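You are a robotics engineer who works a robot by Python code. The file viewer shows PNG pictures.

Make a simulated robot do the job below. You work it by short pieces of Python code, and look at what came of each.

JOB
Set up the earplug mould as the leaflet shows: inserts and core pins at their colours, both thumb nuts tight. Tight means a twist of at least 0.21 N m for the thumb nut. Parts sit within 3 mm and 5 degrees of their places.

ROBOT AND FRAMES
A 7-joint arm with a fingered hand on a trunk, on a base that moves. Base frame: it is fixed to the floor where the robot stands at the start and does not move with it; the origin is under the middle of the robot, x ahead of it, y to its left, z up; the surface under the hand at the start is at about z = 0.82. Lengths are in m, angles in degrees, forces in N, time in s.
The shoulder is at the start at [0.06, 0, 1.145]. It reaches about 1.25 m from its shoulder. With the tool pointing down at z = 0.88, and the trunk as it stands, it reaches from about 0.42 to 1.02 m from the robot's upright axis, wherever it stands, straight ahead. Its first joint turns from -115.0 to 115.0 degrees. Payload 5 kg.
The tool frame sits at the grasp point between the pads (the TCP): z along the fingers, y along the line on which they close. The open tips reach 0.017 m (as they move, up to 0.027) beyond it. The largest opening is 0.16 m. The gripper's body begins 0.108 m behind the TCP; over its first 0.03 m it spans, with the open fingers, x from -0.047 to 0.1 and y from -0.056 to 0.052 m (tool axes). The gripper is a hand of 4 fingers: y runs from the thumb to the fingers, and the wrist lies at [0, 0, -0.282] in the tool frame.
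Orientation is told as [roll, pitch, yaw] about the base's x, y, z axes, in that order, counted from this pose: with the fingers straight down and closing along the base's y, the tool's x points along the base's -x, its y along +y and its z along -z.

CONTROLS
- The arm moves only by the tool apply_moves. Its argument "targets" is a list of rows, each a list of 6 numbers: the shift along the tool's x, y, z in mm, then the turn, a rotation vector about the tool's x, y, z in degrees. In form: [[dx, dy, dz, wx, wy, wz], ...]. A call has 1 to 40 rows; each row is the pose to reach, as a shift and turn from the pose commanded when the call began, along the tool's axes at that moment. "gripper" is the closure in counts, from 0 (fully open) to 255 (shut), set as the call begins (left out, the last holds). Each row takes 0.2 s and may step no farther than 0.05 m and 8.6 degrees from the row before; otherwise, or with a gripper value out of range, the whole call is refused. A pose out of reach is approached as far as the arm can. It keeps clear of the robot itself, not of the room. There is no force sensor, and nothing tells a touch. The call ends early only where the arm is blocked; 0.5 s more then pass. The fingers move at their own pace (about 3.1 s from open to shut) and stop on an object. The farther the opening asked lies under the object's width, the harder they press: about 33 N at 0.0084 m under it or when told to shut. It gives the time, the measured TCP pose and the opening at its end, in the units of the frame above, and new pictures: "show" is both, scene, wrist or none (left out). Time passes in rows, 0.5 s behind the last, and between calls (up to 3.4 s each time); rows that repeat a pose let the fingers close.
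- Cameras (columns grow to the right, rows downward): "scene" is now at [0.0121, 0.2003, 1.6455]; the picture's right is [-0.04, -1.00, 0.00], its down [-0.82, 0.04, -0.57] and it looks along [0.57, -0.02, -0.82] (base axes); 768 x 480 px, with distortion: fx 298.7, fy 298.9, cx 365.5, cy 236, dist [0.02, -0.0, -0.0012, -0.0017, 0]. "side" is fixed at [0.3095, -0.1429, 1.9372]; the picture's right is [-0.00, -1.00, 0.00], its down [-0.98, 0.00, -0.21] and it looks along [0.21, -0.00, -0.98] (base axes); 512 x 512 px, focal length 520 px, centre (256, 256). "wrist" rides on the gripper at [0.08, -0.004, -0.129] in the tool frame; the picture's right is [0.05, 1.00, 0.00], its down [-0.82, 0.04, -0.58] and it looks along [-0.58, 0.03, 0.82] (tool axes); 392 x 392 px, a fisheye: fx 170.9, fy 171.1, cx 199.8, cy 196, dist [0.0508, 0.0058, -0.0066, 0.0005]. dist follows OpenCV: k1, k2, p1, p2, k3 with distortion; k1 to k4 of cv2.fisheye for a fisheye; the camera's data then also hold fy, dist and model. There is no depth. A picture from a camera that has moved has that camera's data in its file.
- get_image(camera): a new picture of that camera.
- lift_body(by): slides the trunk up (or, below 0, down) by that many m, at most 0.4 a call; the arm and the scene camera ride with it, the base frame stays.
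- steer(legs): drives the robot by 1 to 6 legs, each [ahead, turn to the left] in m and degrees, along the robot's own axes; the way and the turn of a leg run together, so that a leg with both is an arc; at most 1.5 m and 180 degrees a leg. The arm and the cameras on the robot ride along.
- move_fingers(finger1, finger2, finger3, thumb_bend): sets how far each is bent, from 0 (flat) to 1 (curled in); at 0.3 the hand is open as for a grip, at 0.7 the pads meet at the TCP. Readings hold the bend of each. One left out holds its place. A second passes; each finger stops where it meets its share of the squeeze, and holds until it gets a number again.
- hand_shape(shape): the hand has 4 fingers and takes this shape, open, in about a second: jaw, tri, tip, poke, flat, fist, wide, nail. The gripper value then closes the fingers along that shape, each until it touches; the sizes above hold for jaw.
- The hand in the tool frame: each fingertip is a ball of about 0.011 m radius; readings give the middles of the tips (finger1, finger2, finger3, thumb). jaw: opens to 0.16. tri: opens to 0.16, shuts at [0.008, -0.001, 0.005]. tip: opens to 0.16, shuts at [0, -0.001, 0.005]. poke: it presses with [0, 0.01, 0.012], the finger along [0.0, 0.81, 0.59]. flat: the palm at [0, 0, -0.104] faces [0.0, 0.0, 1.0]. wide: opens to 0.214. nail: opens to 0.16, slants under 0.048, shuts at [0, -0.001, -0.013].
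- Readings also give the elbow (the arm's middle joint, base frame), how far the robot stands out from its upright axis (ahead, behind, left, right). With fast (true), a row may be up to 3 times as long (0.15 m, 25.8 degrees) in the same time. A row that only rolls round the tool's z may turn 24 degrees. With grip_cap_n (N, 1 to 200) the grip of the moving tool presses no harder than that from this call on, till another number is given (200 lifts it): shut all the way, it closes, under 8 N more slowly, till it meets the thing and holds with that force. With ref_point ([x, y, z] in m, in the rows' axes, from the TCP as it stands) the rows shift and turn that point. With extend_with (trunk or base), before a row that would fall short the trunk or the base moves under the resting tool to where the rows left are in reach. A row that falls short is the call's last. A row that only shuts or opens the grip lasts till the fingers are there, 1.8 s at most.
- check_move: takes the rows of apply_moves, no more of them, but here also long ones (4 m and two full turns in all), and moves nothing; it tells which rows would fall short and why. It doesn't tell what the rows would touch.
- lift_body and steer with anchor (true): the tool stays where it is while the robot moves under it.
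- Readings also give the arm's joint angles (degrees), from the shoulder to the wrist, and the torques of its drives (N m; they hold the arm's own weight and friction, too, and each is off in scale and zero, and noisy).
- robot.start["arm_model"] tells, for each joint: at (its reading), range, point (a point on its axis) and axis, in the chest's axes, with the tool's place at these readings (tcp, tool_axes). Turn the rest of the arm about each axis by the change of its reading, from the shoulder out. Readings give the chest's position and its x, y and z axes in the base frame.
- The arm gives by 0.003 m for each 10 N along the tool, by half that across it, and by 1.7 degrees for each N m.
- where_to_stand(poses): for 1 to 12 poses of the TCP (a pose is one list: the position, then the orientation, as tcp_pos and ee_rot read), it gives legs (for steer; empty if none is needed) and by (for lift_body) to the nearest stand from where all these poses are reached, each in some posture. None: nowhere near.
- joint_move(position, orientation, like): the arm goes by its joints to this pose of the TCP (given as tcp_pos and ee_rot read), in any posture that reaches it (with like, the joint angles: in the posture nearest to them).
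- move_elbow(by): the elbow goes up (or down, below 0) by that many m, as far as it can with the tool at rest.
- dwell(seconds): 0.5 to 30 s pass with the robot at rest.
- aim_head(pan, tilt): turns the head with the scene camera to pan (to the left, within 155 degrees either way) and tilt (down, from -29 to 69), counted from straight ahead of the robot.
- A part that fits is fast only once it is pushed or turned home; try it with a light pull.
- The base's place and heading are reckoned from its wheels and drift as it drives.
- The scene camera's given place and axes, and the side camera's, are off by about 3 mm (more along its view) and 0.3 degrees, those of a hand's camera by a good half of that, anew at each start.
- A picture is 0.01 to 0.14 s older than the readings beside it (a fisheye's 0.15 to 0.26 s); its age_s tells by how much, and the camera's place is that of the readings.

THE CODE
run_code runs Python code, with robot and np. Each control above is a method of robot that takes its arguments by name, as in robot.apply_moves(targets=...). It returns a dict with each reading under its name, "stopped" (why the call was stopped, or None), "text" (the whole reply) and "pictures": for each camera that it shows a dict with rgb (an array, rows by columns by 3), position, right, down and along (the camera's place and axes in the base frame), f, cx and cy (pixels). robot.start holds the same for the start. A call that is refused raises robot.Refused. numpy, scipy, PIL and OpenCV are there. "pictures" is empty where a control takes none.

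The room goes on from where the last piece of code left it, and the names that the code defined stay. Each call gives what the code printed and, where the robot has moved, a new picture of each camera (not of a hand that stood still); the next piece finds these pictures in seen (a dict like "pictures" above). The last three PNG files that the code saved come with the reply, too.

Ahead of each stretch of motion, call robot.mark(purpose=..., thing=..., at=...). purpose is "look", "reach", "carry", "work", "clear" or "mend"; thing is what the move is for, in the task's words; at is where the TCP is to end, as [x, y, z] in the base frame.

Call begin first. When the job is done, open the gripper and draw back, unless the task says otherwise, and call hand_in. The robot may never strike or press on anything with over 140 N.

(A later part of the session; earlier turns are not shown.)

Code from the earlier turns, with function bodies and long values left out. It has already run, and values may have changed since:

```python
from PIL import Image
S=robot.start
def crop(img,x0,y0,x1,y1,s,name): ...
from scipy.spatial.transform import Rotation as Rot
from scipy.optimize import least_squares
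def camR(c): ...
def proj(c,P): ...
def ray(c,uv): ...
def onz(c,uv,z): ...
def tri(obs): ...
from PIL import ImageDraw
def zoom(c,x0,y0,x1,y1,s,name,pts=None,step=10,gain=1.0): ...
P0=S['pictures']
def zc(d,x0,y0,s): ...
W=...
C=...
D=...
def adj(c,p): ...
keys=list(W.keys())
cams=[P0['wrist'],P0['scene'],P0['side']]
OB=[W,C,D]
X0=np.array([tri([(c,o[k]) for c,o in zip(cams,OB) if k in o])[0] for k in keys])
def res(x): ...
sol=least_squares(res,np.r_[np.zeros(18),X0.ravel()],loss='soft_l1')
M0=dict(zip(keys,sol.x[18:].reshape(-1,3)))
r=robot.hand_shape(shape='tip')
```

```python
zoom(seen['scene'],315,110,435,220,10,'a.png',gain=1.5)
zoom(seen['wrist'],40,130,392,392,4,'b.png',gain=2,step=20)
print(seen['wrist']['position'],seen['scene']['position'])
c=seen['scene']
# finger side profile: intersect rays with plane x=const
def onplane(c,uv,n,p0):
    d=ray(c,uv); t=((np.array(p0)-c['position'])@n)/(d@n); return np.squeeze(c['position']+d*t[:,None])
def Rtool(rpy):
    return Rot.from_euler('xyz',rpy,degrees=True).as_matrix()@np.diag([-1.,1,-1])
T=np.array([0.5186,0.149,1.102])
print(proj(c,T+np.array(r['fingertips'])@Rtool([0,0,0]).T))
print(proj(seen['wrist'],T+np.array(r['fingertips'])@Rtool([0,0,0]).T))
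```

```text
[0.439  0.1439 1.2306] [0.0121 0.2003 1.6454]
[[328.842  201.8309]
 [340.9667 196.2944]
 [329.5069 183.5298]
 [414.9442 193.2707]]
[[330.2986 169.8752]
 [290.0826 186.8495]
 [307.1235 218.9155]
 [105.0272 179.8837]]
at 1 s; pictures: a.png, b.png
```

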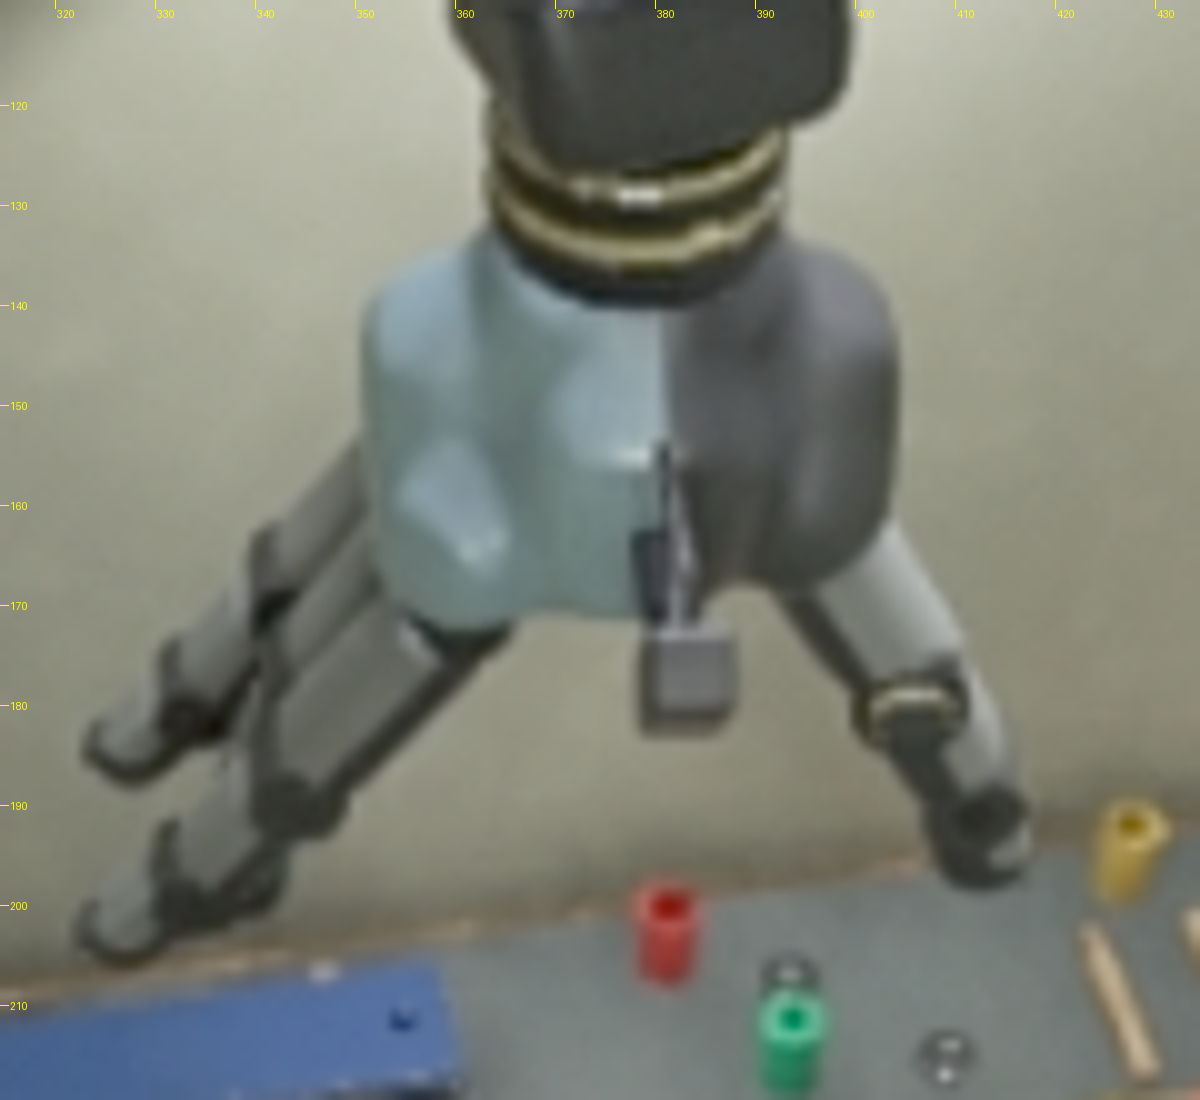

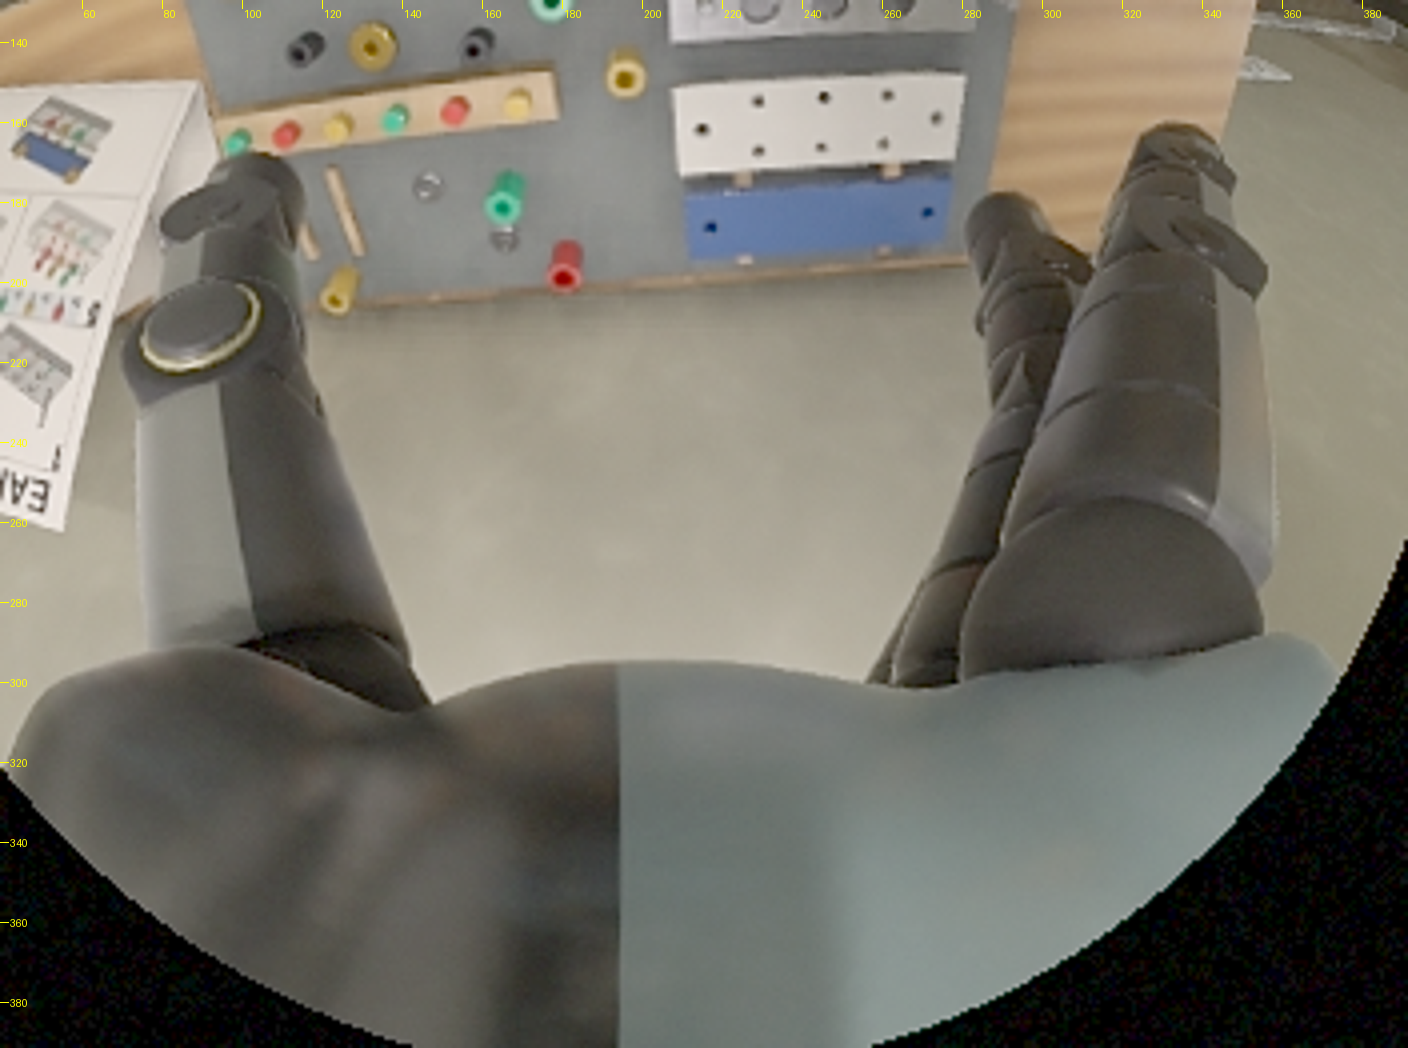

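```python
import pickle
print('table back edge',onz(P0['side'],[(70,177),(150,167.5),(240,155.5)],0.83))
print('wall foot',onz(P0['scene'],[(100,348),(230,320)],0.0))
print('table corners',onz(P0['scene'],[(228,300),(233,223),(587,238)],0.83))
print('leaflet',tri([(P0['scene'],(473,140)),(P0['side'],(261.5,121))]),tri([(P0['scene'],(461,232)),(P0['side'],(258.5,238))]))
print('shelf',tri([(P0['scene'],(207,16)),(P0['side'],(0,109))]))
Pc=np.array([0.5186,0.149,1.102]); Rc=Rtool([0,0,0]); YAW=0.0
LOG=[]
def cnt(w): return int(round(255*(1-w/0.16)))
def rows_for(poses):
    rows=[]
    for P,R in poses:
        rows.append(list(1000*Rc.T@(P-Pc))+list(np.degrees(Rot.from_matrix(Rc.T@R).as_rotvec())))
    return rows
def path(wps,v=0.04,w=8.0,blend=0.02,vend=None):
    """wps: list of (x,y,z,yaw); rounded corners, eased speed; returns list of (x,y,z,yaw)"""
    pts=[np.r_[Pc,YAW]]+[np.array(p,float) for p in wps]
    k=v/w; sc=np.array([1,1,1,k])
    def dist(a,b): d=(b-a); return max(np.linalg.norm(d[:3]),abs(d[3])*k)
    dense=[pts[0]]
    for i in range(1,len(pts)-1):
        a,b,c=pts[i-1],pts[i],pts[i+1]
        la,lb=np.linalg.norm((b-a)[:3]),np.linalg.norm((c-b)[:3])
        p=b+(a-b)*min(0.5,blend/max(la,1e-6)); q=b+(c-b)*min(0.5,blend/max(lb,1e-6))
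        for t in np.linspace(0,1,12): dense.append((1-t)**2*p+2*t*(1-t)*b+t*t*q)
    dense.append(pts[-1]); dense=np.array(dense)
    s=np.r_[0,np.cumsum([dist(a,b) for a,b in zip(dense[:-1],dense[1:])])]; L=s[-1]
    if L<1e-6: return [pts[-1]]
    n=1
    while True:
        st=np.array([min(1,0.35*(i+1),0.25*(n-i)) for i in range(n)])
        if st.sum()*v>=L: break
        n+=1
    ss=np.cumsum(st)/st.sum()*L
    return [np.array([np.interp(x,s,dense[:,j]) for j in range(4)]) for x in ss]
def line(to,step,frm=None):
    a=np.r_[Pc,YAW] if frm is None else np.array(frm,float); b=np.array(to,float)
    n=max(1,int(np.ceil(np.linalg.norm((b-a)[:3])/step-1e-6)),int(np.ceil(abs(b[3]-a[3])/8)))
    return [a+(b-a)*(i+1)/n for i in range(n)]
TILT=np.eye(3)
def run(seq,gripper=None,show='wrist',tag='',**kw):
    global Pc,Rc,YAW,last
    poses=[(p[:3],(Rtool([0,0,p[3]]) if len(p)==4 else Rot.from_rotvec(np.radians([p[4],p[5],0])).as_matrix()@Rtool([0,0,p[3]]))) for p in seq]
    a=dict(targets=rows_for(poses),**kw)
    if gripper is not None: a['gripper']=int(gripper)
    if show: a['show']=show
    r=robot.apply_moves(**a); last=r
    Pc,Rc=np.array(poses[-1][0]),poses[-1][1]; YAW=seq[-1][3]
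    LOG.append(dict(tag=tag,P=Pc.copy(),R=Rc.copy(),yaw=YAW,r=r))
    print(len(LOG)-1,tag,'rows',len(seq),'t',r['time_s'],'cmd',Pc,round(YAW,1),'err mm',np.round(1000*(np.array(r['tcp_pos'])-Pc),1),r['ee_rot'],'w',r['grip_width'],'STOP '+str(r['stopped']) if r['stopped'] else '')
    return r
LOG.append(dict(tag='start',P=Pc.copy(),R=Rc.copy(),yaw=0,r=S))
# obstacles: vertical cylinders name:(x,y,ztop,r)
OBS={k:[M0[k][0],M0[k][1],0.866,0.012] for k in ['R1','G1','Y1','G2','R2','Y2']}
OBS.update({k:[M0[k][0],M0[k][1],0.872,0.008] for k in ['py1','pr1','pg1','py2','pr2','pg2']})
OBS.update({k:[M0[k][0],M0[k][1],0.857,0.008] for k in ['sp1','sp2']})
OBS.update({k:[M0[k][0],M0[k][1],0.848,0.015] for k in ['nA','nB']})
OBS.update({k:[M0[k][0],M0[k][1],0.929,0.004] for k in ['sRt','sLt']})
def handballs(w):
    B=[]
    def cap(a,b,ra,rb,n=12):
        for t in np.linspace(0,1,n): B.append(np.r_[np.array(a)*(1-t)+np.array(b)*t,ra*(1-t)+rb*t])
    for x in(-.03,.03): cap((x,.04,-.112),(x,.118,-.0085),.015,.011,25)
    h=w/2+.011
    for sg in(1,-1):
        cap((0,sg*.04,-.112),(0,sg*(h*.55+.035),-.055),.016,.014); cap((0,sg*(h*.55+.035),-.055),(0,sg*h,.006),.014,.011)
    return np.array(B)
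def clear(P,yaw,w,skip=(),B=None):
    if B is None: B=handballs(w)
    X=np.array(P)+B[:,:3]@Rtool([0,0,yaw]).T; best=(9,None)
    for k,(x,y,zt,rr) in OBS.items():
        if k in skip: continue
        dh=np.maximum(np.hypot(X[:,0]-x,X[:,1]-y)-rr,0); dv=np.maximum(X[:,2]-zt,0)
        d=(np.hypot(dh,dv)-B[:,3]).min()
        if d<best[0]: best=(round(float(d),4),k)
    return best
for k in ['R1','G1','Y1','G2','R2','Y2']:
    print(k,[(y,)+clear([*OBS[k][:2],0.864],y,0.04,skip=[k]) for y in range(-90,91,15)])
```

```text
table back edge [[ 0.7327  0.2738  0.83  ]
 [ 0.7546  0.0946  0.83  ]
 [ 0.7826 -0.1088  0.83  ]]
wall foot [[0.5045 1.5692 0.    ]
 [0.6221 0.9308 0.    ]]
table corners [[ 0.374   0.5809  0.83  ]
 [ 0.6553  0.6253  0.83  ]
 [ 0.542  -0.5524  0.83  ]]
leaflet (array([ 0.7446, -0.1538,  1.0755]), [array([0.36, 0.26]), array([-0.57, -0.5 ])]) (array([ 0.5915, -0.1498,  0.8201]), [array([-0.02, -0.02]), array([0.03, 0.03])])
shelf (array([0.5839, 0.2888, 1.4115]), [array([92.27, 26.39]), array([-138.2 ,    5.78])])
R1 [(-90, -0.0113, 'G1'), (-75, -0.0091, 'G1'), (-60, -0.0006, 'G1'), (-45, -0.0103, 'sRt'), (-30, -0.0016, 'sRt'), (-15, 0.0071, 'sRt'), (0, -0.0121, 'sRt'), (15, -0.0007, 'sRt'), (30, 0.0098, 'G1'), (45, 0.0017, 'G1'), (60, -0.0069, 'G1'), (75, -0.0113, 'G1'), (90, -0.0113, 'G1')]
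G1 [(-90, -0.0113, 'R1'), (-75, -0.0091, 'R1'), (-60, -0.0006, 'R1'), (-45, 0.0024, 'Y1'), (-30, 0.0054, 'Y1'), (-15, -0.0117, 'sRt'), (0, -0.0003, 'sRt'), (15, 0.0057, 'sRt'), (30, -0.0132, 'sRt'), (45, 0.0007, 'sRt'), (60, -0.0069, 'R1'), (75, -0.0113, 'R1'), (90, -0.0113, 'R1')]
Y1 [(-90, 0.001, 'R2'), (-75, 0.0108, 'G1'), (-60, 0.0045, 'G1'), (-45, 0.0024, 'G1'), (-30, 0.0054, 'G1'), (-15, 0.0122, 'G1'), (0, 0.0086, 'py1'), (15, 0.0057, 'py1'), (30, -0.0032, 'sRt'), (45, -0.0003, 'sRt'), (60, -0.0029, 'sRt'), (75, -0.0031, 'sRt'), (90, -0.001, 'sRt')]
G2 [(-90, 0.0163, 'py1'), (-75, 0.0107, 'R2'), (-60, 0.0064, 'R2'), (-45, 0.0069, 'R2'), (-30, 0.012, 'R2'), (-15, 0.0199, 'R2'), (0, 0.0287, 'R2'), (15, 0.02, 'Y1'), (30, -0.0042, 'Y1'), (45, -0.0002, 'Y1'), (60, -0.0045, 'Y1'), (75, 0.0022, 'Y1'), (90, -0.0044, 'G1')]
R2 [(-90, 0.0181, 'G2'), (-75, 0.0107, 'G2'), (-60, 0.0064, 'G2'), (-45, 0.0069, 'G2'), (-30, 0.012, 'G2'), (-15, 0.0199, 'G2'), (0, 0.0287, 'G2'), (15, 0.0376, 'G2'), (30, 0.0454, 'G2'), (45, 0.0214, 'Y1'), (60, 0.0012, 'Y1'), (75, 0.0075, 'py1'), (90, -0.0105, 'py1')]
Y2 [(-90, 0.0705, 'pr2'), (-75, 0.0719, 'pr2'), (-60, 0.0735, 'pg2'), (-45, 0.0788, 'pg2'), (-30, 0.0585, 'R2'), (-15, 0.0337, 'R2'), (0, 0.0276, 'R2'), (15, 0.0112, 'G2'), (30, 0.0209, 'G2'), (45, 0.0106, 'G2'), (60, 0.0013, 'py2'), (75, -0.0061, 'pr2'), (90, -0.0029, 'pg2')]
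at 1 s; pictures: none, as the robot has not moved
```

```python
robot.mark(purpose="reach",thing="red insert",at=[0.488,0.104,0.865])
r=run(path([(0.489,0.105,0.925,30)],v=0.03),gripper=cnt(0.042),show='both',tag='hover R1')
print(r['text'])
c=r['pictures']['wrist']; print(c['position'],Rc.T@(c['position']-Pc),Rc.T@(c['position']-r['tcp_pos']))
zoom(c,40,40,392,300,4.5,'a.png',pts=proj(c,[M0[k] for k in keys]),step=20,gain=1.3)
```

```text
1 hover R1 rows 9 t 3.2 cmd [0.489 0.105 0.925] 30.0 err mm [ 0.2 -0.2 -0.6] [-0.1, 0.2, 29.9] w 0.0477 
time_s: 3.2
tcp_pos: [0.4892, 0.1048, 0.9244]
ee_rot: [-0.1, 0.2, 29.9]
grip_width: 0.0477
shape: tip
bend: [0.01, 0.59, 0.01, 0.57]
fingertips: [[0.0304, 0.1243, -0.0148], [-0.0001, 0.0317, 0.0056], [-0.0307, 0.1255, -0.0159], [-0.0002, -0.0385, 0.0045]]
joint angles: [-3.2, 19.3, 11.8, 135.2, -9.3, 26.4, -97.2]
joint torques: [-0.33, -23.83, 1.97, -9.06, 0.11, 0.25, -0.19]
elbow: [0.2627, 0.018, 1.6016]
joints allow a turn about the tool's z of: [340.0, -130.0]
trunk travel left (down, up): [-0.5, 0.49]
robot x, y, heading: [-0.0016, -0.0015, -0.0]
stands out: [0.556, 0.31, 0.35, 0.35]
chest position: [-0.0004, 0.0015, 1.1444]
chest axes: [[1.0, 0.0, 0.0], [0.0, 1.0, -0.0001], [0.0, 0.0001, 1.0]]
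head pan, tilt: [-2.5, 55.0]
[0.4231 0.0621 1.0542] [ 0.0785 -0.0042 -0.1292] [ 0.0786 -0.0039 -0.1298]
at 3 s; pictures: scene, wrist, side, a.png
```

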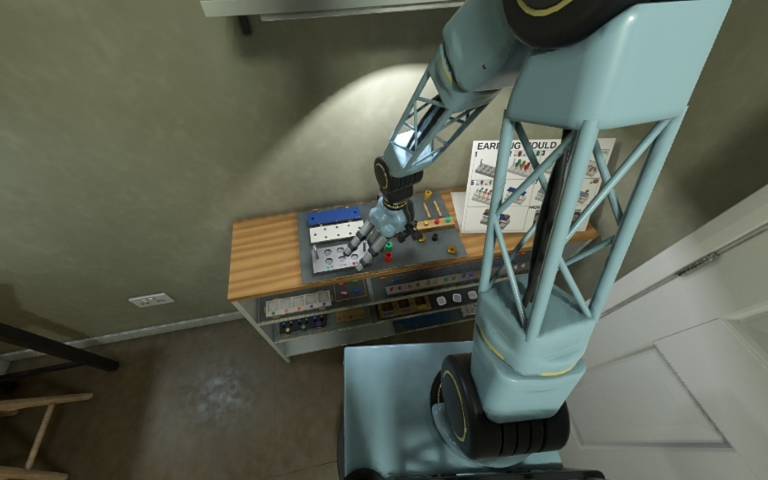

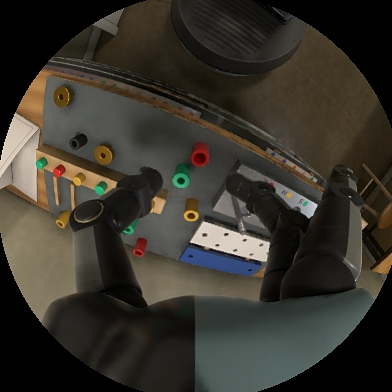

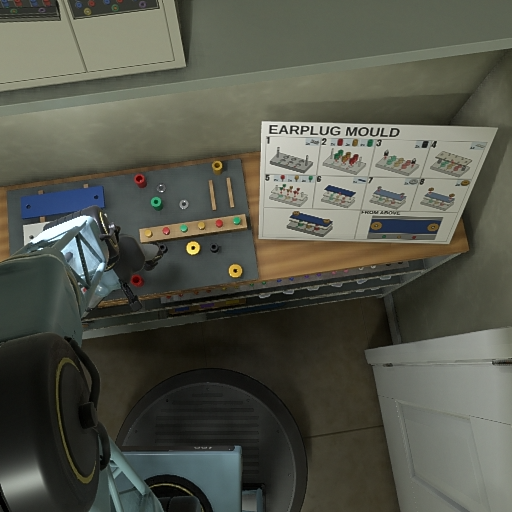

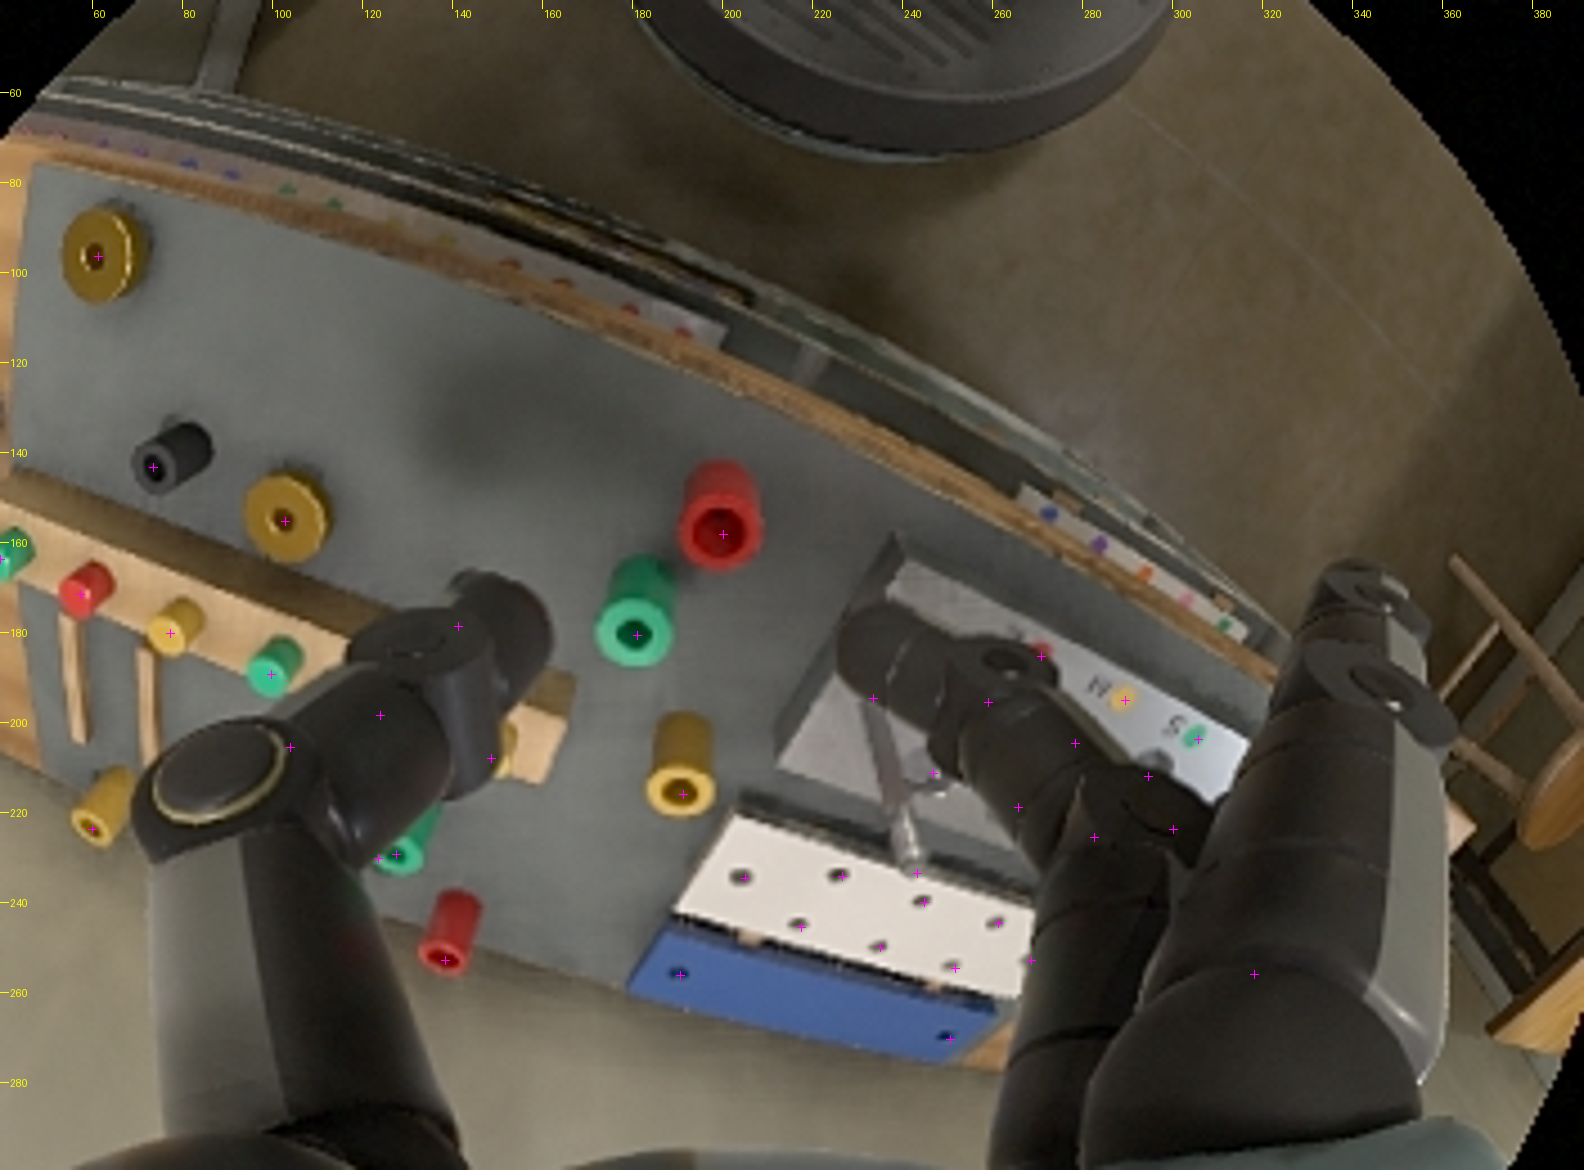

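```python
from scipy.ndimage import map_coordinates, gaussian_filter
for L in LOG:
    c=L['r']['pictures']['wrist']; rr=L['r']; Rr=Rtool(rr['ee_rot'])
    print('cmd',L['R'].T@(c['position']-L['P']),(camR(c)@L['R']).ravel())
    print('read',Rr.T@(c['position']-rr['tcp_pos']),(camR(c)@Rr).ravel())
g=robot.get_image(camera='wrist'); print(g['text'])
c1=g['pictures']['wrist']; print(c1['position'],c1['along'],r['pictures']['wrist']['along'])
print(np.std(c1['rgb'].astype(float)[100:150,150:190]-r['pictures']['wrist']['rgb'][100:150,150:190]))
zoom(c1,160,130,280,270,9,'a.png',gain=1.3)
zoom(seen['side'],0,170,120,250,12,'b.png')
zoom(seen['scene'],190,0,480,60,5,'c.png',step=20)
```

```text
cmd [ 0.0796 -0.0051 -0.1286] [ 0.0505  0.9987  0.0012 -0.8147  0.0418 -0.5784 -0.5777  0.0282  0.8157]
read [ 0.0792 -0.0055 -0.1286] [ 0.0505  0.9987 -0.0006 -0.8147  0.0408 -0.5785 -0.5777  0.0296  0.8157]
cmd [ 0.0785 -0.0042 -0.1292] [ 0.0506  0.9987  0.0028 -0.8177  0.043  -0.574  -0.5734  0.0268  0.8188]
read [ 0.079  -0.0043 -0.1295] [ 0.0524  0.9986  0.0012 -0.8156  0.0435 -0.577  -0.5762  0.0292  0.8168]
taken
[0.4231 0.0621 1.0542] [ 0.4832  0.3099 -0.8188] [ 0.4832  0.3099 -0.8188]
1.31643330210417
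at 3 s; pictures: a.png, b.png, c.png
```

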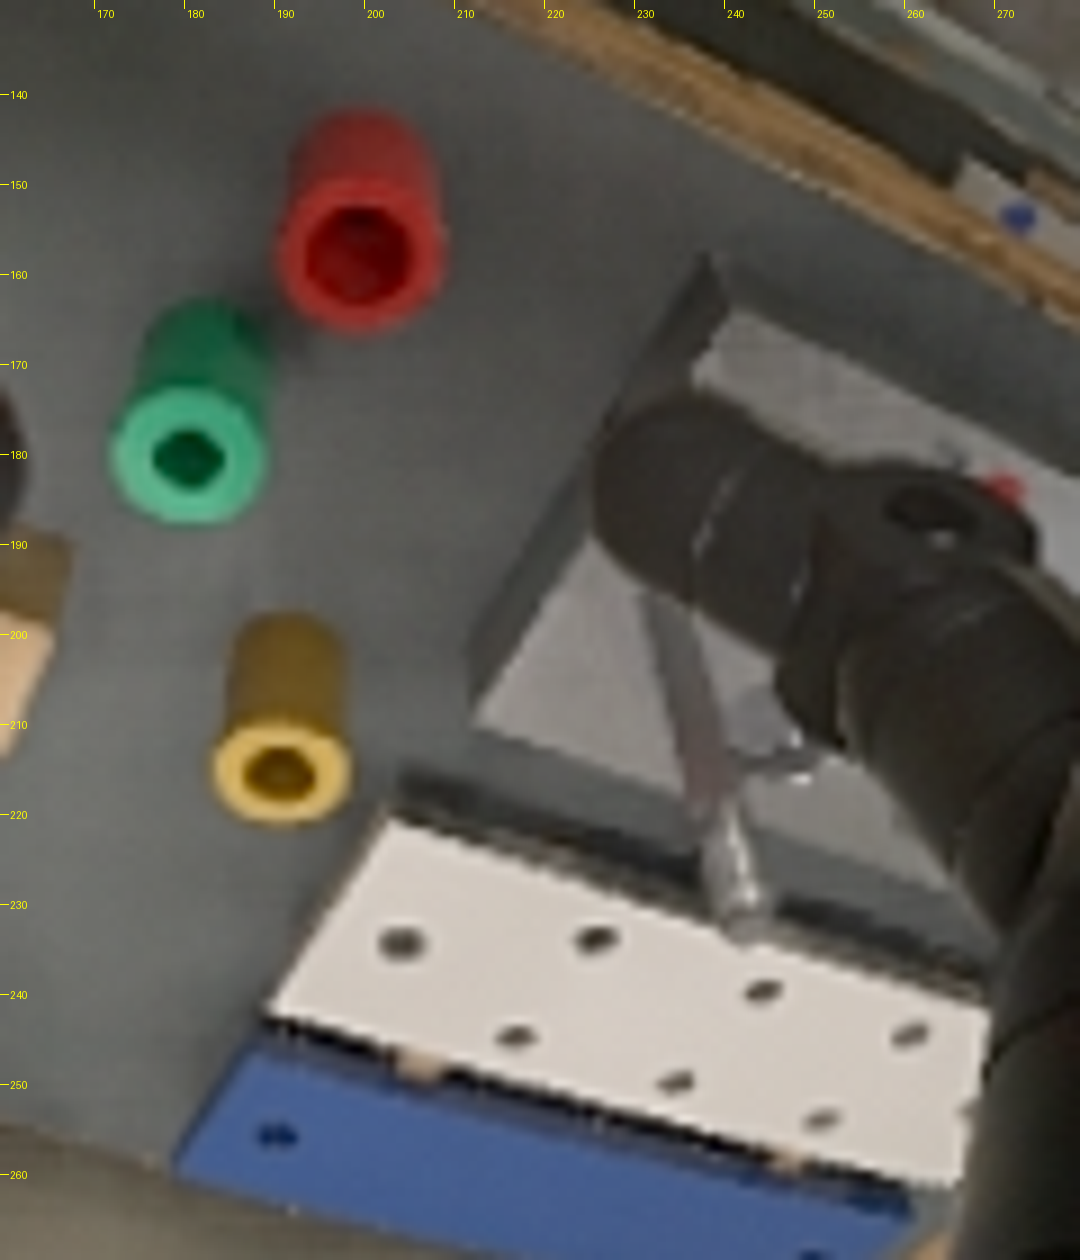

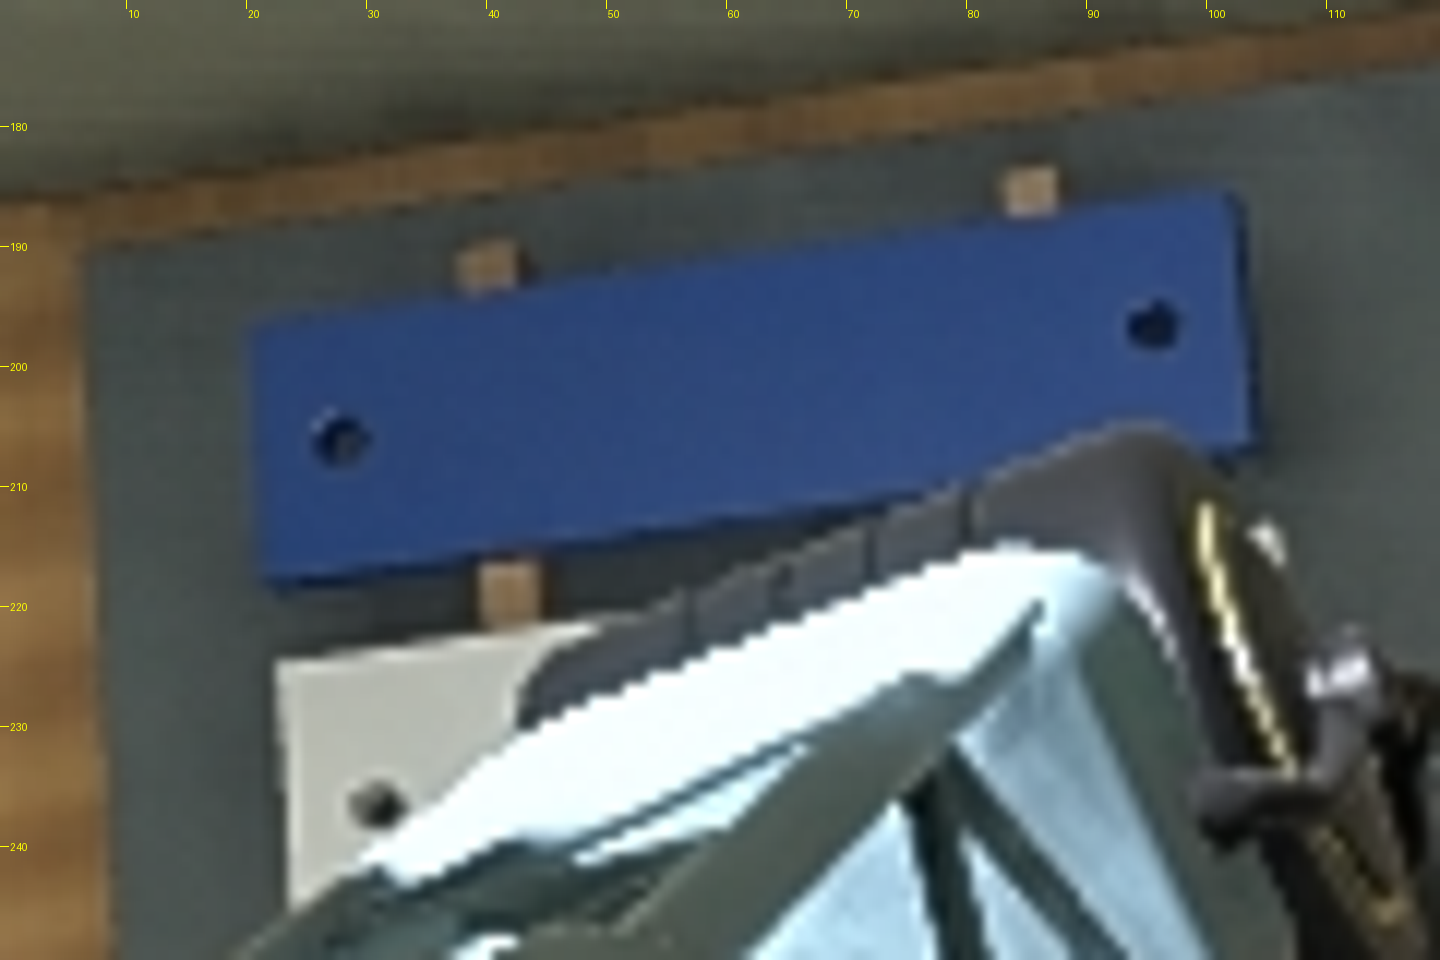

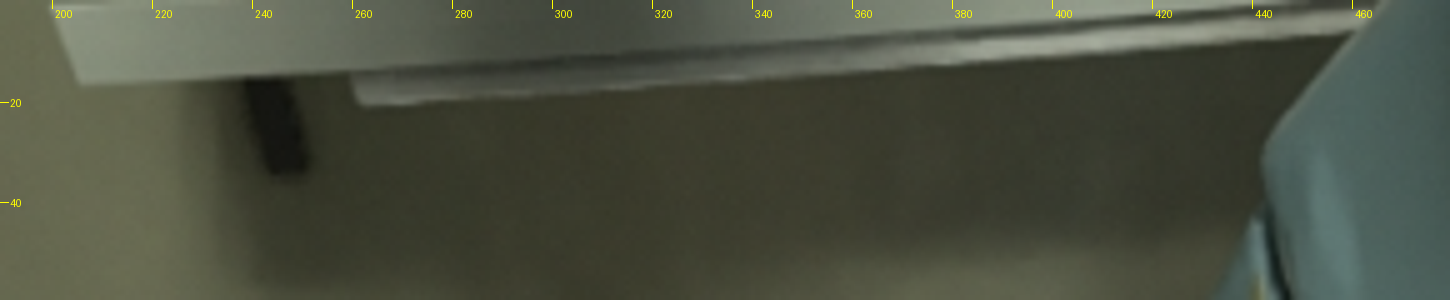

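```python
def edges(c,P,Tn,R=2.0,sig=0.5,ch=None,pol=0):
    """P model points, Tn tangents. returns uv, normal, strength"""
    uv=proj(c,P); t=proj(c,P+1e-4*Tn)-uv; t/=np.linalg.norm(t,axis=1)[:,None]; n=np.c_[t[:,1],-t[:,0]]
    s=np.arange(-R-1.5,R+1.51,0.125); img=c['rgb'].astype(float)
    chans=[img[...,k] for k in range(3)] if ch is None else [img@np.array(ch,float)]
    prof=0
    for o in(-.6,0,.6):
        q=uv[:,None]+s[None,:,None]*n[:,None]+o*t[:,None]
        prof=prof+np.stack([map_coordinates(I,[q[...,1],q[...,0]],order=3,mode='nearest') for I in chans],-1)/3
    g=gaussian_filter(prof,(0,sig*8,0),order=(0,1,0),mode='nearest')*8
    m=np.linalg.norm(g,axis=2) if pol==0 else np.maximum(pol*g.sum(2),0)
    out=[];st=[]
    for i in range(len(P)):
        mm=m[i]; pk=[j for j in range(1,len(s)-1) if mm[j]>=mm[j-1] and mm[j]>mm[j+1] and abs(s[j])<=R]
        if not pk: out.append(0); st.append(0); continue
        j=max(pk,key=lambda j:mm[j]*np.exp(-.5*(s[j]/R)**2))
        out.append(s[j]+0.125*0.5*(mm[j-1]-mm[j+1])/(mm[j-1]-2*mm[j]+mm[j+1])); st.append(mm[j])
    return uv+np.array(out)[:,None]*n,n,np.array(st)
def circ(Cn,rad,ang):
    a=np.radians(ang); return np.array(Cn)+rad*np.c_[np.cos(a),np.sin(a),0*a], np.c_[-np.sin(a),np.cos(a),0*a]
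def fitcircle(c,Cn,rad,ang=None,R=2.0,fixr=False,minst=3,it=3,**kw):
    ang=np.arange(0,360,10.) if ang is None else np.array(ang,float)
    x=np.r_[Cn[:2],rad]; z=Cn[2]
    for k in range(it):
        P,Tn=circ([x[0],x[1],z],x[2],ang); uv,n,st=edges(c,P,Tn,R=R if k==0 else min(R,1.2),**kw); ok=st>minst
        if ok.sum()<4: return np.r_[x[:2],z],x[2],9.,uv[:0]
        wt=np.minimum(st[ok]/np.median(st[ok]),1)
        def f(y):
            P,_=circ([y[0]/1e3,y[1]/1e3,z],rad if fixr else y[2]/1e3,ang[ok]); return np.r_[wt*((proj(c,P)-uv[ok])*n[ok]).sum(1),(y[2]-rad*1e3)*(1 if fixr else 0.01)]
        s=least_squares(f,x*1e3,loss='soft_l1',f_scale=0.2); x=s.x/1e3
    return np.r_[x[:2],z],x[2],float(np.median(abs(s.fun))),uv[ok]
def fitblob(c,Cn,rad,**kw):
    a,rr,e,pts=fitcircle(c,Cn,rad,**kw); return proj(c,a)[0],rr,e,pts
RAD=dict(R1=.011,G1=.011,Y1=.011,G2=.011,R2=.011,Y2=.011,nA=.004,nB=.004,hR=.004,hL=.004,blR=.004,blL=.004,dR=.005,dY=.005,dG=.005,sp2=.004,sp1=.004)
RAD.update({k:.003 for k in keys if k[:2] in('hf','hb')}); RAD.update({k:.0115 for k in['fL','fM','fS','bL','bM','bS']})
BORE=dict(R=.0068,G=.0045,Y=.0055)
RAD.update({k:BORE[k[0]] for k in ['R1','G1','Y1','G2','R2','Y2']})
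views=[(P0['wrist'],[k for k in RAD]),(c1,['R1','G1','Y1','R2','Y2','nA','nB','sp2','hR','hfL','hfM','hfS','hbL','hbM','hbS','blR','blL','dY','dG'])]
OBV=[]
for i,(c,ks) in enumerate(views):
    o={};allp=[]
    for k in ks:
        uv,rr,e,pts=fitblob(c,M0[k],RAD[k],R=1.6); o[k]=uv; allp+=list(pts)
        print(i,k,uv.round(2),(uv-proj(c,M0[k])[0]).round(2),round(rr*2000,1),round(e,2))
    OBV.append(o)
for k in ['R1','G1','Y1']:
    for c in (P0['wrist'],c1):
        a,rr,e,pts=fitcircle(c,M0[k],.011); print(k,a,rr*2000,e)
```

```text
0 R1 [179.38 111.53] [-0.16 -0.22] 13.6 0.08
0 G1 [177.39 129.73] [-0.22 -0.07] 9.1 0.04
0 Y1 [196.03 149.48] [-0.26 -0.09] 11.2 0.06
0 G2 [165.27 181.54] [-0.37 -0.13] 9.6 0.05
0 R2 [180.58 199.21] [-0.25 -0.12] 12.7 0.05
0 Y2 [123.2  204.94] [-0.55 -0.04] 9.5 0.05
0 nA [ 96.39 123.32] [-0.21 -0.18] 6.5 0.11
0 nB [132.38 141.64] [-0.31 -0.08] 7.9 0.05
0 hR [215.15 161.93] [-0.24 -0.07] 7.6 0.07
0 hL [273.76 159.04] [-0.13 -0.  ] 7.7 0.03
0 blR [217.24 186.34] [-0.31 -0.22] 7.3 0.03
0 blL [271.34 182.68] [-0.29  0.08] 7.5 0.04
0 dR [231.42 105.25] [-0.19 -0.08] 9.4 0.04
0 dY [249.94 104.63] [-0.05 -0.36] 9.2 0.1
0 dG [267.67 104.87] [-0.1  -0.11] 9.3 0.04
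0 sp2 [113.71 142.99] [-0.42 -0.33] 9.3 0.17
0 sp1 [157.69 142.28] [-0.41 -0.02] 7.8 0.03
0 hfL [229.17 154.92] [-0.16  0.1 ] 6.5 0.03
0 hfM [245.65 154.  ] [-0.12 -0.1 ] 6.7 0.05
0 hfS [261.56 153.43] [-0.15 -0.02] 6.8 0.07
0 hbL [229.13 167.33] [-0.24 -0.07] 6.9 0.08
0 hbM [244.83 166.38] [-0.37 -0.13] 5.8 0.07
0 hbS [260.54 165.48] [-0.29 -0.05] 6.3 0.1
0 fL [228.92 115.59] [-0.23 -0.03] 24.6 0.08
0 fM [247.14 115.2 ] [-0.21  0.11] 22.6 0.07
0 fS [264.67 115.06] [-0.07  0.06] 22.8 0.05
0 bL [229.55 130.33] [-0.06 -0.03] 23.8 0.11
0 bM [246.91 129.69] [-0.28 -0.05] 23.1 0.07
0 bS [264.   129.35] [-0.28 -0.03] 22.4 0.05
1 R1 [199.41 158.02] [-0.95 -0.22] 14.1 0.06
1 G1 [180.44 180.62] [-0.8  -0.18] 9.8 0.09
1 Y1 [190.62 215.67] [-0.79 -0.38] 11.8 0.07
1 R2 [137.97 252.64] [-0.45 -0.35] 13.0 0.05
1 Y2 [ 59.73 223.58] [-0.3  -0.16] 10.6 0.03
1 nA [60.67 96.53] [-0.61  0.08] 7.8 0.06
1 nB [102.52 155.07] [-0.53 -0.21] 7.7 0.04
1 sp2 [ 73.82 143.63] [0.19 0.17] 8.8 0.05
1 hR [204.15 234.42] [-0.92 -0.25] 8.7 0.06
1 hfL [225.82 233.93] [-0.89 -0.45] 7.4 0.07
1 hfM [244.35 239.66] [-0.65 -0.43] 6.9 0.05
1 hfS [260.66 244.6 ] [-0.66 -0.2 ] 7.9 0.03
1 hbL [216.86 244.76] [-0.66 -0.76] 7.0 0.05
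1 hbM [234.68 249.91] [-0.52 -0.24] 7.5 0.03
1 hbS [251.74 254.83] [-0.19  0.03] 0.1 0.05
1 blR [190.32 255.77] [-0.45 -0.44] 8.5 0.03
1 blL [249.94 270.57] [-0.7  -0.03] 0.1 0.02
1 dY [289.09 194.78] [-0.5  -0.32] 8.7 0.03
1 dG [304.96 203.15] [-0.82 -0.66] 9.4 0.06
R1 [0.4881 0.1037 0.8661] 21.321561714883597 0.0584469589600125
R1 [0.4882 0.1034 0.8661] 21.663970212776828 0.10687331084815699
G1 [0.5266 0.0999 0.8664] 20.763060092167528 0.061404807547399506
G1 [0.5271 0.0996 0.8664] 21.372552882750632 0.07561044141230411
Y1 [0.5702 0.1419 0.8666] 21.22190077070994 0.05510048235049633
Y1 [0.5704 0.141  0.8666] 21.53251481899737 0.1011590246589016
at 3 s; pictures: none, as the robot has not moved
```

```python
MR=camR(c1)@Rtool(r['ee_rot']); MR0=camR(P0['wrist'])@Rtool([0,0,0])
MR=np.array([[0.051,0.9987,0.001],[-0.816,0.0423,-0.577],[-0.576,0.0285,0.817]]); u,s_,vt=np.linalg.svd(MR); MR=u@vt
MP=np.array([0.0795,-0.0044,-0.129])
HE=np.zeros(6)
def wcam(L,he=None,d=np.zeros(6),c=None):
    """wrist camera from the commanded pose, hand-eye correction he and small pose error d"""
    he=HE if he is None else he
    c=dict(L['r']['pictures']['wrist'] if c is None else c)
    R=Rot.from_rotvec(d[3:]).as_matrix()@L['R']; P=L['P']+d[:3]
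    A=(MR@Rot.from_rotvec(he[3:]).as_matrix().T)@R.T
    c['position']=P+R@(MP+he[:3]); c['right'],c['down'],c['along']=A
    return c
def toolcam(c,he=None):
    return wcam(dict(P=np.zeros(3),R=np.eye(3)),he=he,c=c)
def sil(c,Cn,rad,ang):
    v=np.array(Cn)-c['position']; Dd=np.linalg.norm(v); v=v/Dd
    e1=camR(c)[0]; e1=e1-v*(e1@v); e1/=np.linalg.norm(e1); e2=np.cross(v,e1); a=np.radians(ang)[:,None]
    return Cn-v*rad**2/Dd+rad*np.sqrt(1-(rad/Dd)**2)*(np.cos(a)*e1+np.sin(a)*e2), -np.sin(a)*e1+np.cos(a)*e2
tc=toolcam(c1)
ft=np.array(robot.get_image(camera='wrist').get('fingertips',r['fingertips']));print(ft)
pts=np.vstack([proj(tc,sil(tc,f,0.011,np.arange(0,360,15.))[0]) for f in ft])
zoom(c1,120,150,280,220,10,'a.png',pts=pts,gain=1.8)
def BA(wv,others,M,ks):
    nw=len(wv); no=len(others)
    def res(x):
        he=x[:6]; X=dict(zip(ks,x[6+6*(nw+no):].reshape(-1,3))); rr=list(he[:3]/0.0017)+list(he[3:]/np.radians(0.25))
        for i,(L,o) in enumerate(wv):
            d=x[6+6*i:12+6*i]; c=wcam(L,he,d); kk=[k for k in o if k in X]
            rr+=list(((proj(c,[X[k] for k in kk])-np.array([o[k] for k in kk]))/0.15).ravel())+list(d[:3]/0.0005)+list(d[3:]/np.radians(0.12))
        for i,(c,o) in enumerate(others):
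            p=x[6+6*(nw+i):12+6*(nw+i)]; kk=[k for k in o if k in X]
            rr+=list(((proj(adj(c,p),[X[k] for k in kk])-np.array([o[k] for k in kk]))/0.25).ravel())+list(p[:3]/0.003)+list(p[3:]/np.radians(0.3))
        return np.array(rr)
    s=least_squares(res,np.r_[np.zeros(6+6*(nw+no)),np.array([M[k] for k in ks]).ravel()],loss='soft_l1',x_scale=1e-3)
    return s.x[:6],s.x[6:6+6*(nw+no)].reshape(-1,6),dict(zip(ks,s.x[6+6*(nw+no):].reshape(-1,3))),s
o0=dict(W); o0.update(OBV[0]); o1={k:v for k,v in OBV[1].items() if k not in('hbS','blL','sp2')}
he,ds,M1,s=BA([(LOG[0],o0),(LOG[1],o1)],[(P0['scene'],C),(P0['side'],D)],M0,keys)
sc=np.array([1e3,1e3,1e3,57.3,57.3,57.3]); print(he*sc,'\n',ds*sc,np.std(s.fun))
for k in keys: print(k,M1[k])
```

```text
[[ 0.0304  0.1243 -0.0148]
 [-0.0001  0.0317  0.0056]
 [-0.0307  0.1255 -0.0159]
 [-0.0002 -0.0385  0.0045]]
[-1.3557  0.3747  0.6481  0.0187 -0.109  -0.1502] 
 [[ 0.0609 -0.1148 -0.1779  0.0302 -0.0498  0.0572]
 [-0.0447  0.1461  0.1182 -0.0521  0.0079 -0.0246]
 [-0.6998 -0.3503  3.7246 -0.0944 -0.1196 -0.4076]
 [ 0.1063 -0.6931 -0.451  -0.0984  0.1547  0.0413]] 0.36831851900382784
R1 [0.4898 0.105  0.8644]
G1 [0.5287 0.1013 0.865 ]
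Y1 [0.5725 0.1431 0.8652]
G2 [0.6598 0.0697 0.8649]
R2 [0.7119 0.1078 0.8661]
Y2 [ 0.7425 -0.0607  0.8654]
nA [ 0.5121 -0.1013  0.846 ]
nB [ 0.562  -0.0101  0.8467]
sp1 [0.5612 0.0547 0.8554]
sp2 [ 0.5615 -0.0555  0.8564]
w1 [0.7006 0.0643 0.8381]
w2 [0.6626 0.0129 0.8373]
py1 [0.5878 0.0825 0.872 ]
pr1 [0.5939 0.0451 0.8702]
pg1 [0.5991 0.0076 0.8711]
py2 [ 0.6048 -0.0297  0.871 ]
pr2 [ 0.6103 -0.0672  0.8704]
pg2 [ 0.6154 -0.1045  0.8701]
fL [0.4932 0.2093 0.8558]
fM [0.4878 0.2488 0.8559]
fS [0.4821 0.2885 0.8552]
bL [0.5258 0.2144 0.8556]
bM [0.5203 0.2535 0.8553]
bS [0.5144 0.2931 0.8556]
dR [0.4705 0.2122 0.8554]
dY [0.4644 0.2515 0.8559]
dG [0.4586 0.291  0.856 ]
hR [0.6055 0.19   0.8543]
hL [0.5847 0.336  0.8541]
hfL [0.5851 0.2215 0.8537]
hfM [0.5793 0.2609 0.854 ]
hfS [0.5738 0.3003 0.854 ]
hbL [0.6172 0.2259 0.8542]
hbM [0.6112 0.2647 0.855 ]
hbS [0.605  0.3045 0.8553]
blR [0.6738 0.2027 0.8546]
blL [0.6512 0.347  0.8568]
sRb [0.5139 0.1785 0.8529]
sRt [0.5151 0.1785 0.9269]
sLb [0.4935 0.3241 0.8547]
sLt [0.4931 0.3238 0.9284]
at 3 s; pictures: a.png
```

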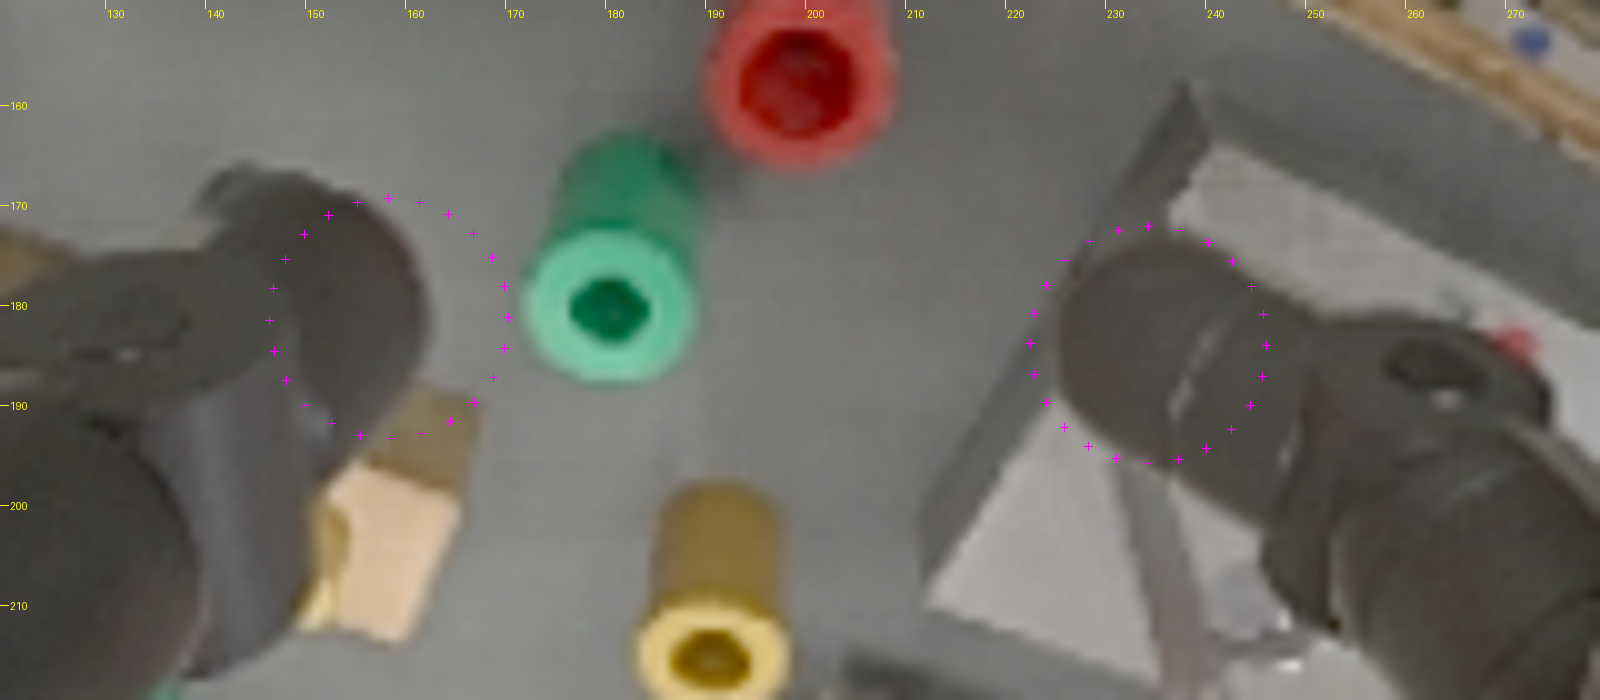

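```python
g=robot.get_image(camera='wrist'); print(g.keys(),g['text']); c2=g['pictures']['wrist']; print(c2['age_s'],c1['age_s'],r['pictures']['wrist']['age_s'],c2['position'])
zoom(c2,120,150,280,220,10,'a.png',pts=pts,gain=1.8)
HE=he.copy()
cc=wcam(LOG[1],d=ds[1],c=c2)
# insert height from the bottom arc (near side)
for k in ['R1','G1','Y1','R2']:
    top,rr,e,_=fitcircle(cc,M1[k],.0108)
    a0=np.degrees(np.arctan2(*(cc['position']-top)[[1,0]])); ang=a0+np.arange(-60,61,8.)
    z=0.835
    for it in range(4):
        P,Tn=circ([*top[:2],z],rr,ang); uv,n,st=edges(cc,P,Tn,R=2.5 if it==0 else 1.2)
        z=least_squares(lambda z:((proj(cc,circ([*top[:2],z[0]],rr,ang)[0])-uv)*n).sum(1),[z],loss='soft_l1',f_scale=.2).x[0]
    print(k,top,rr,z)
print('base corner top/bottom',onz(cc,(240.8,164),0.8555))
p=onz(cc,(240.8,164),0.8555)
for z in(0.83,0.832,0.834,0.836,0.838,0.84): print(z,proj(cc,[p[0],p[1],z]))
```

```text
dict_keys(['stopped', 'text', 'taken', 'pictures']) taken
0.21 0.21 0.21 [0.4231 0.0621 1.0542]
R1 [0.4895 0.1051 0.8644] 0.010925909745375993 0.8354773488075566
G1 [0.5285 0.1013 0.865 ] 0.010757185205969954 0.8342842114033134
Y1 [0.5722 0.1432 0.8652] 0.010867457956941554 0.8344999611447942
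R2 [0.7119 0.1051 0.8661] 0.00854810910732671 0.8340779192489459
base corner top/bottom [0.4702 0.1555 0.8555]
0.83 [[237.1041 156.462 ]]
0.832 [[237.3711 157.0015]]
0.834 [[237.6418 157.5491]]
0.836 [[237.9161 158.1051]]
0.838 [[238.1942 158.6695]]
0.84 [[238.4762 159.2426]]
at 3 s; pictures: a.png
```

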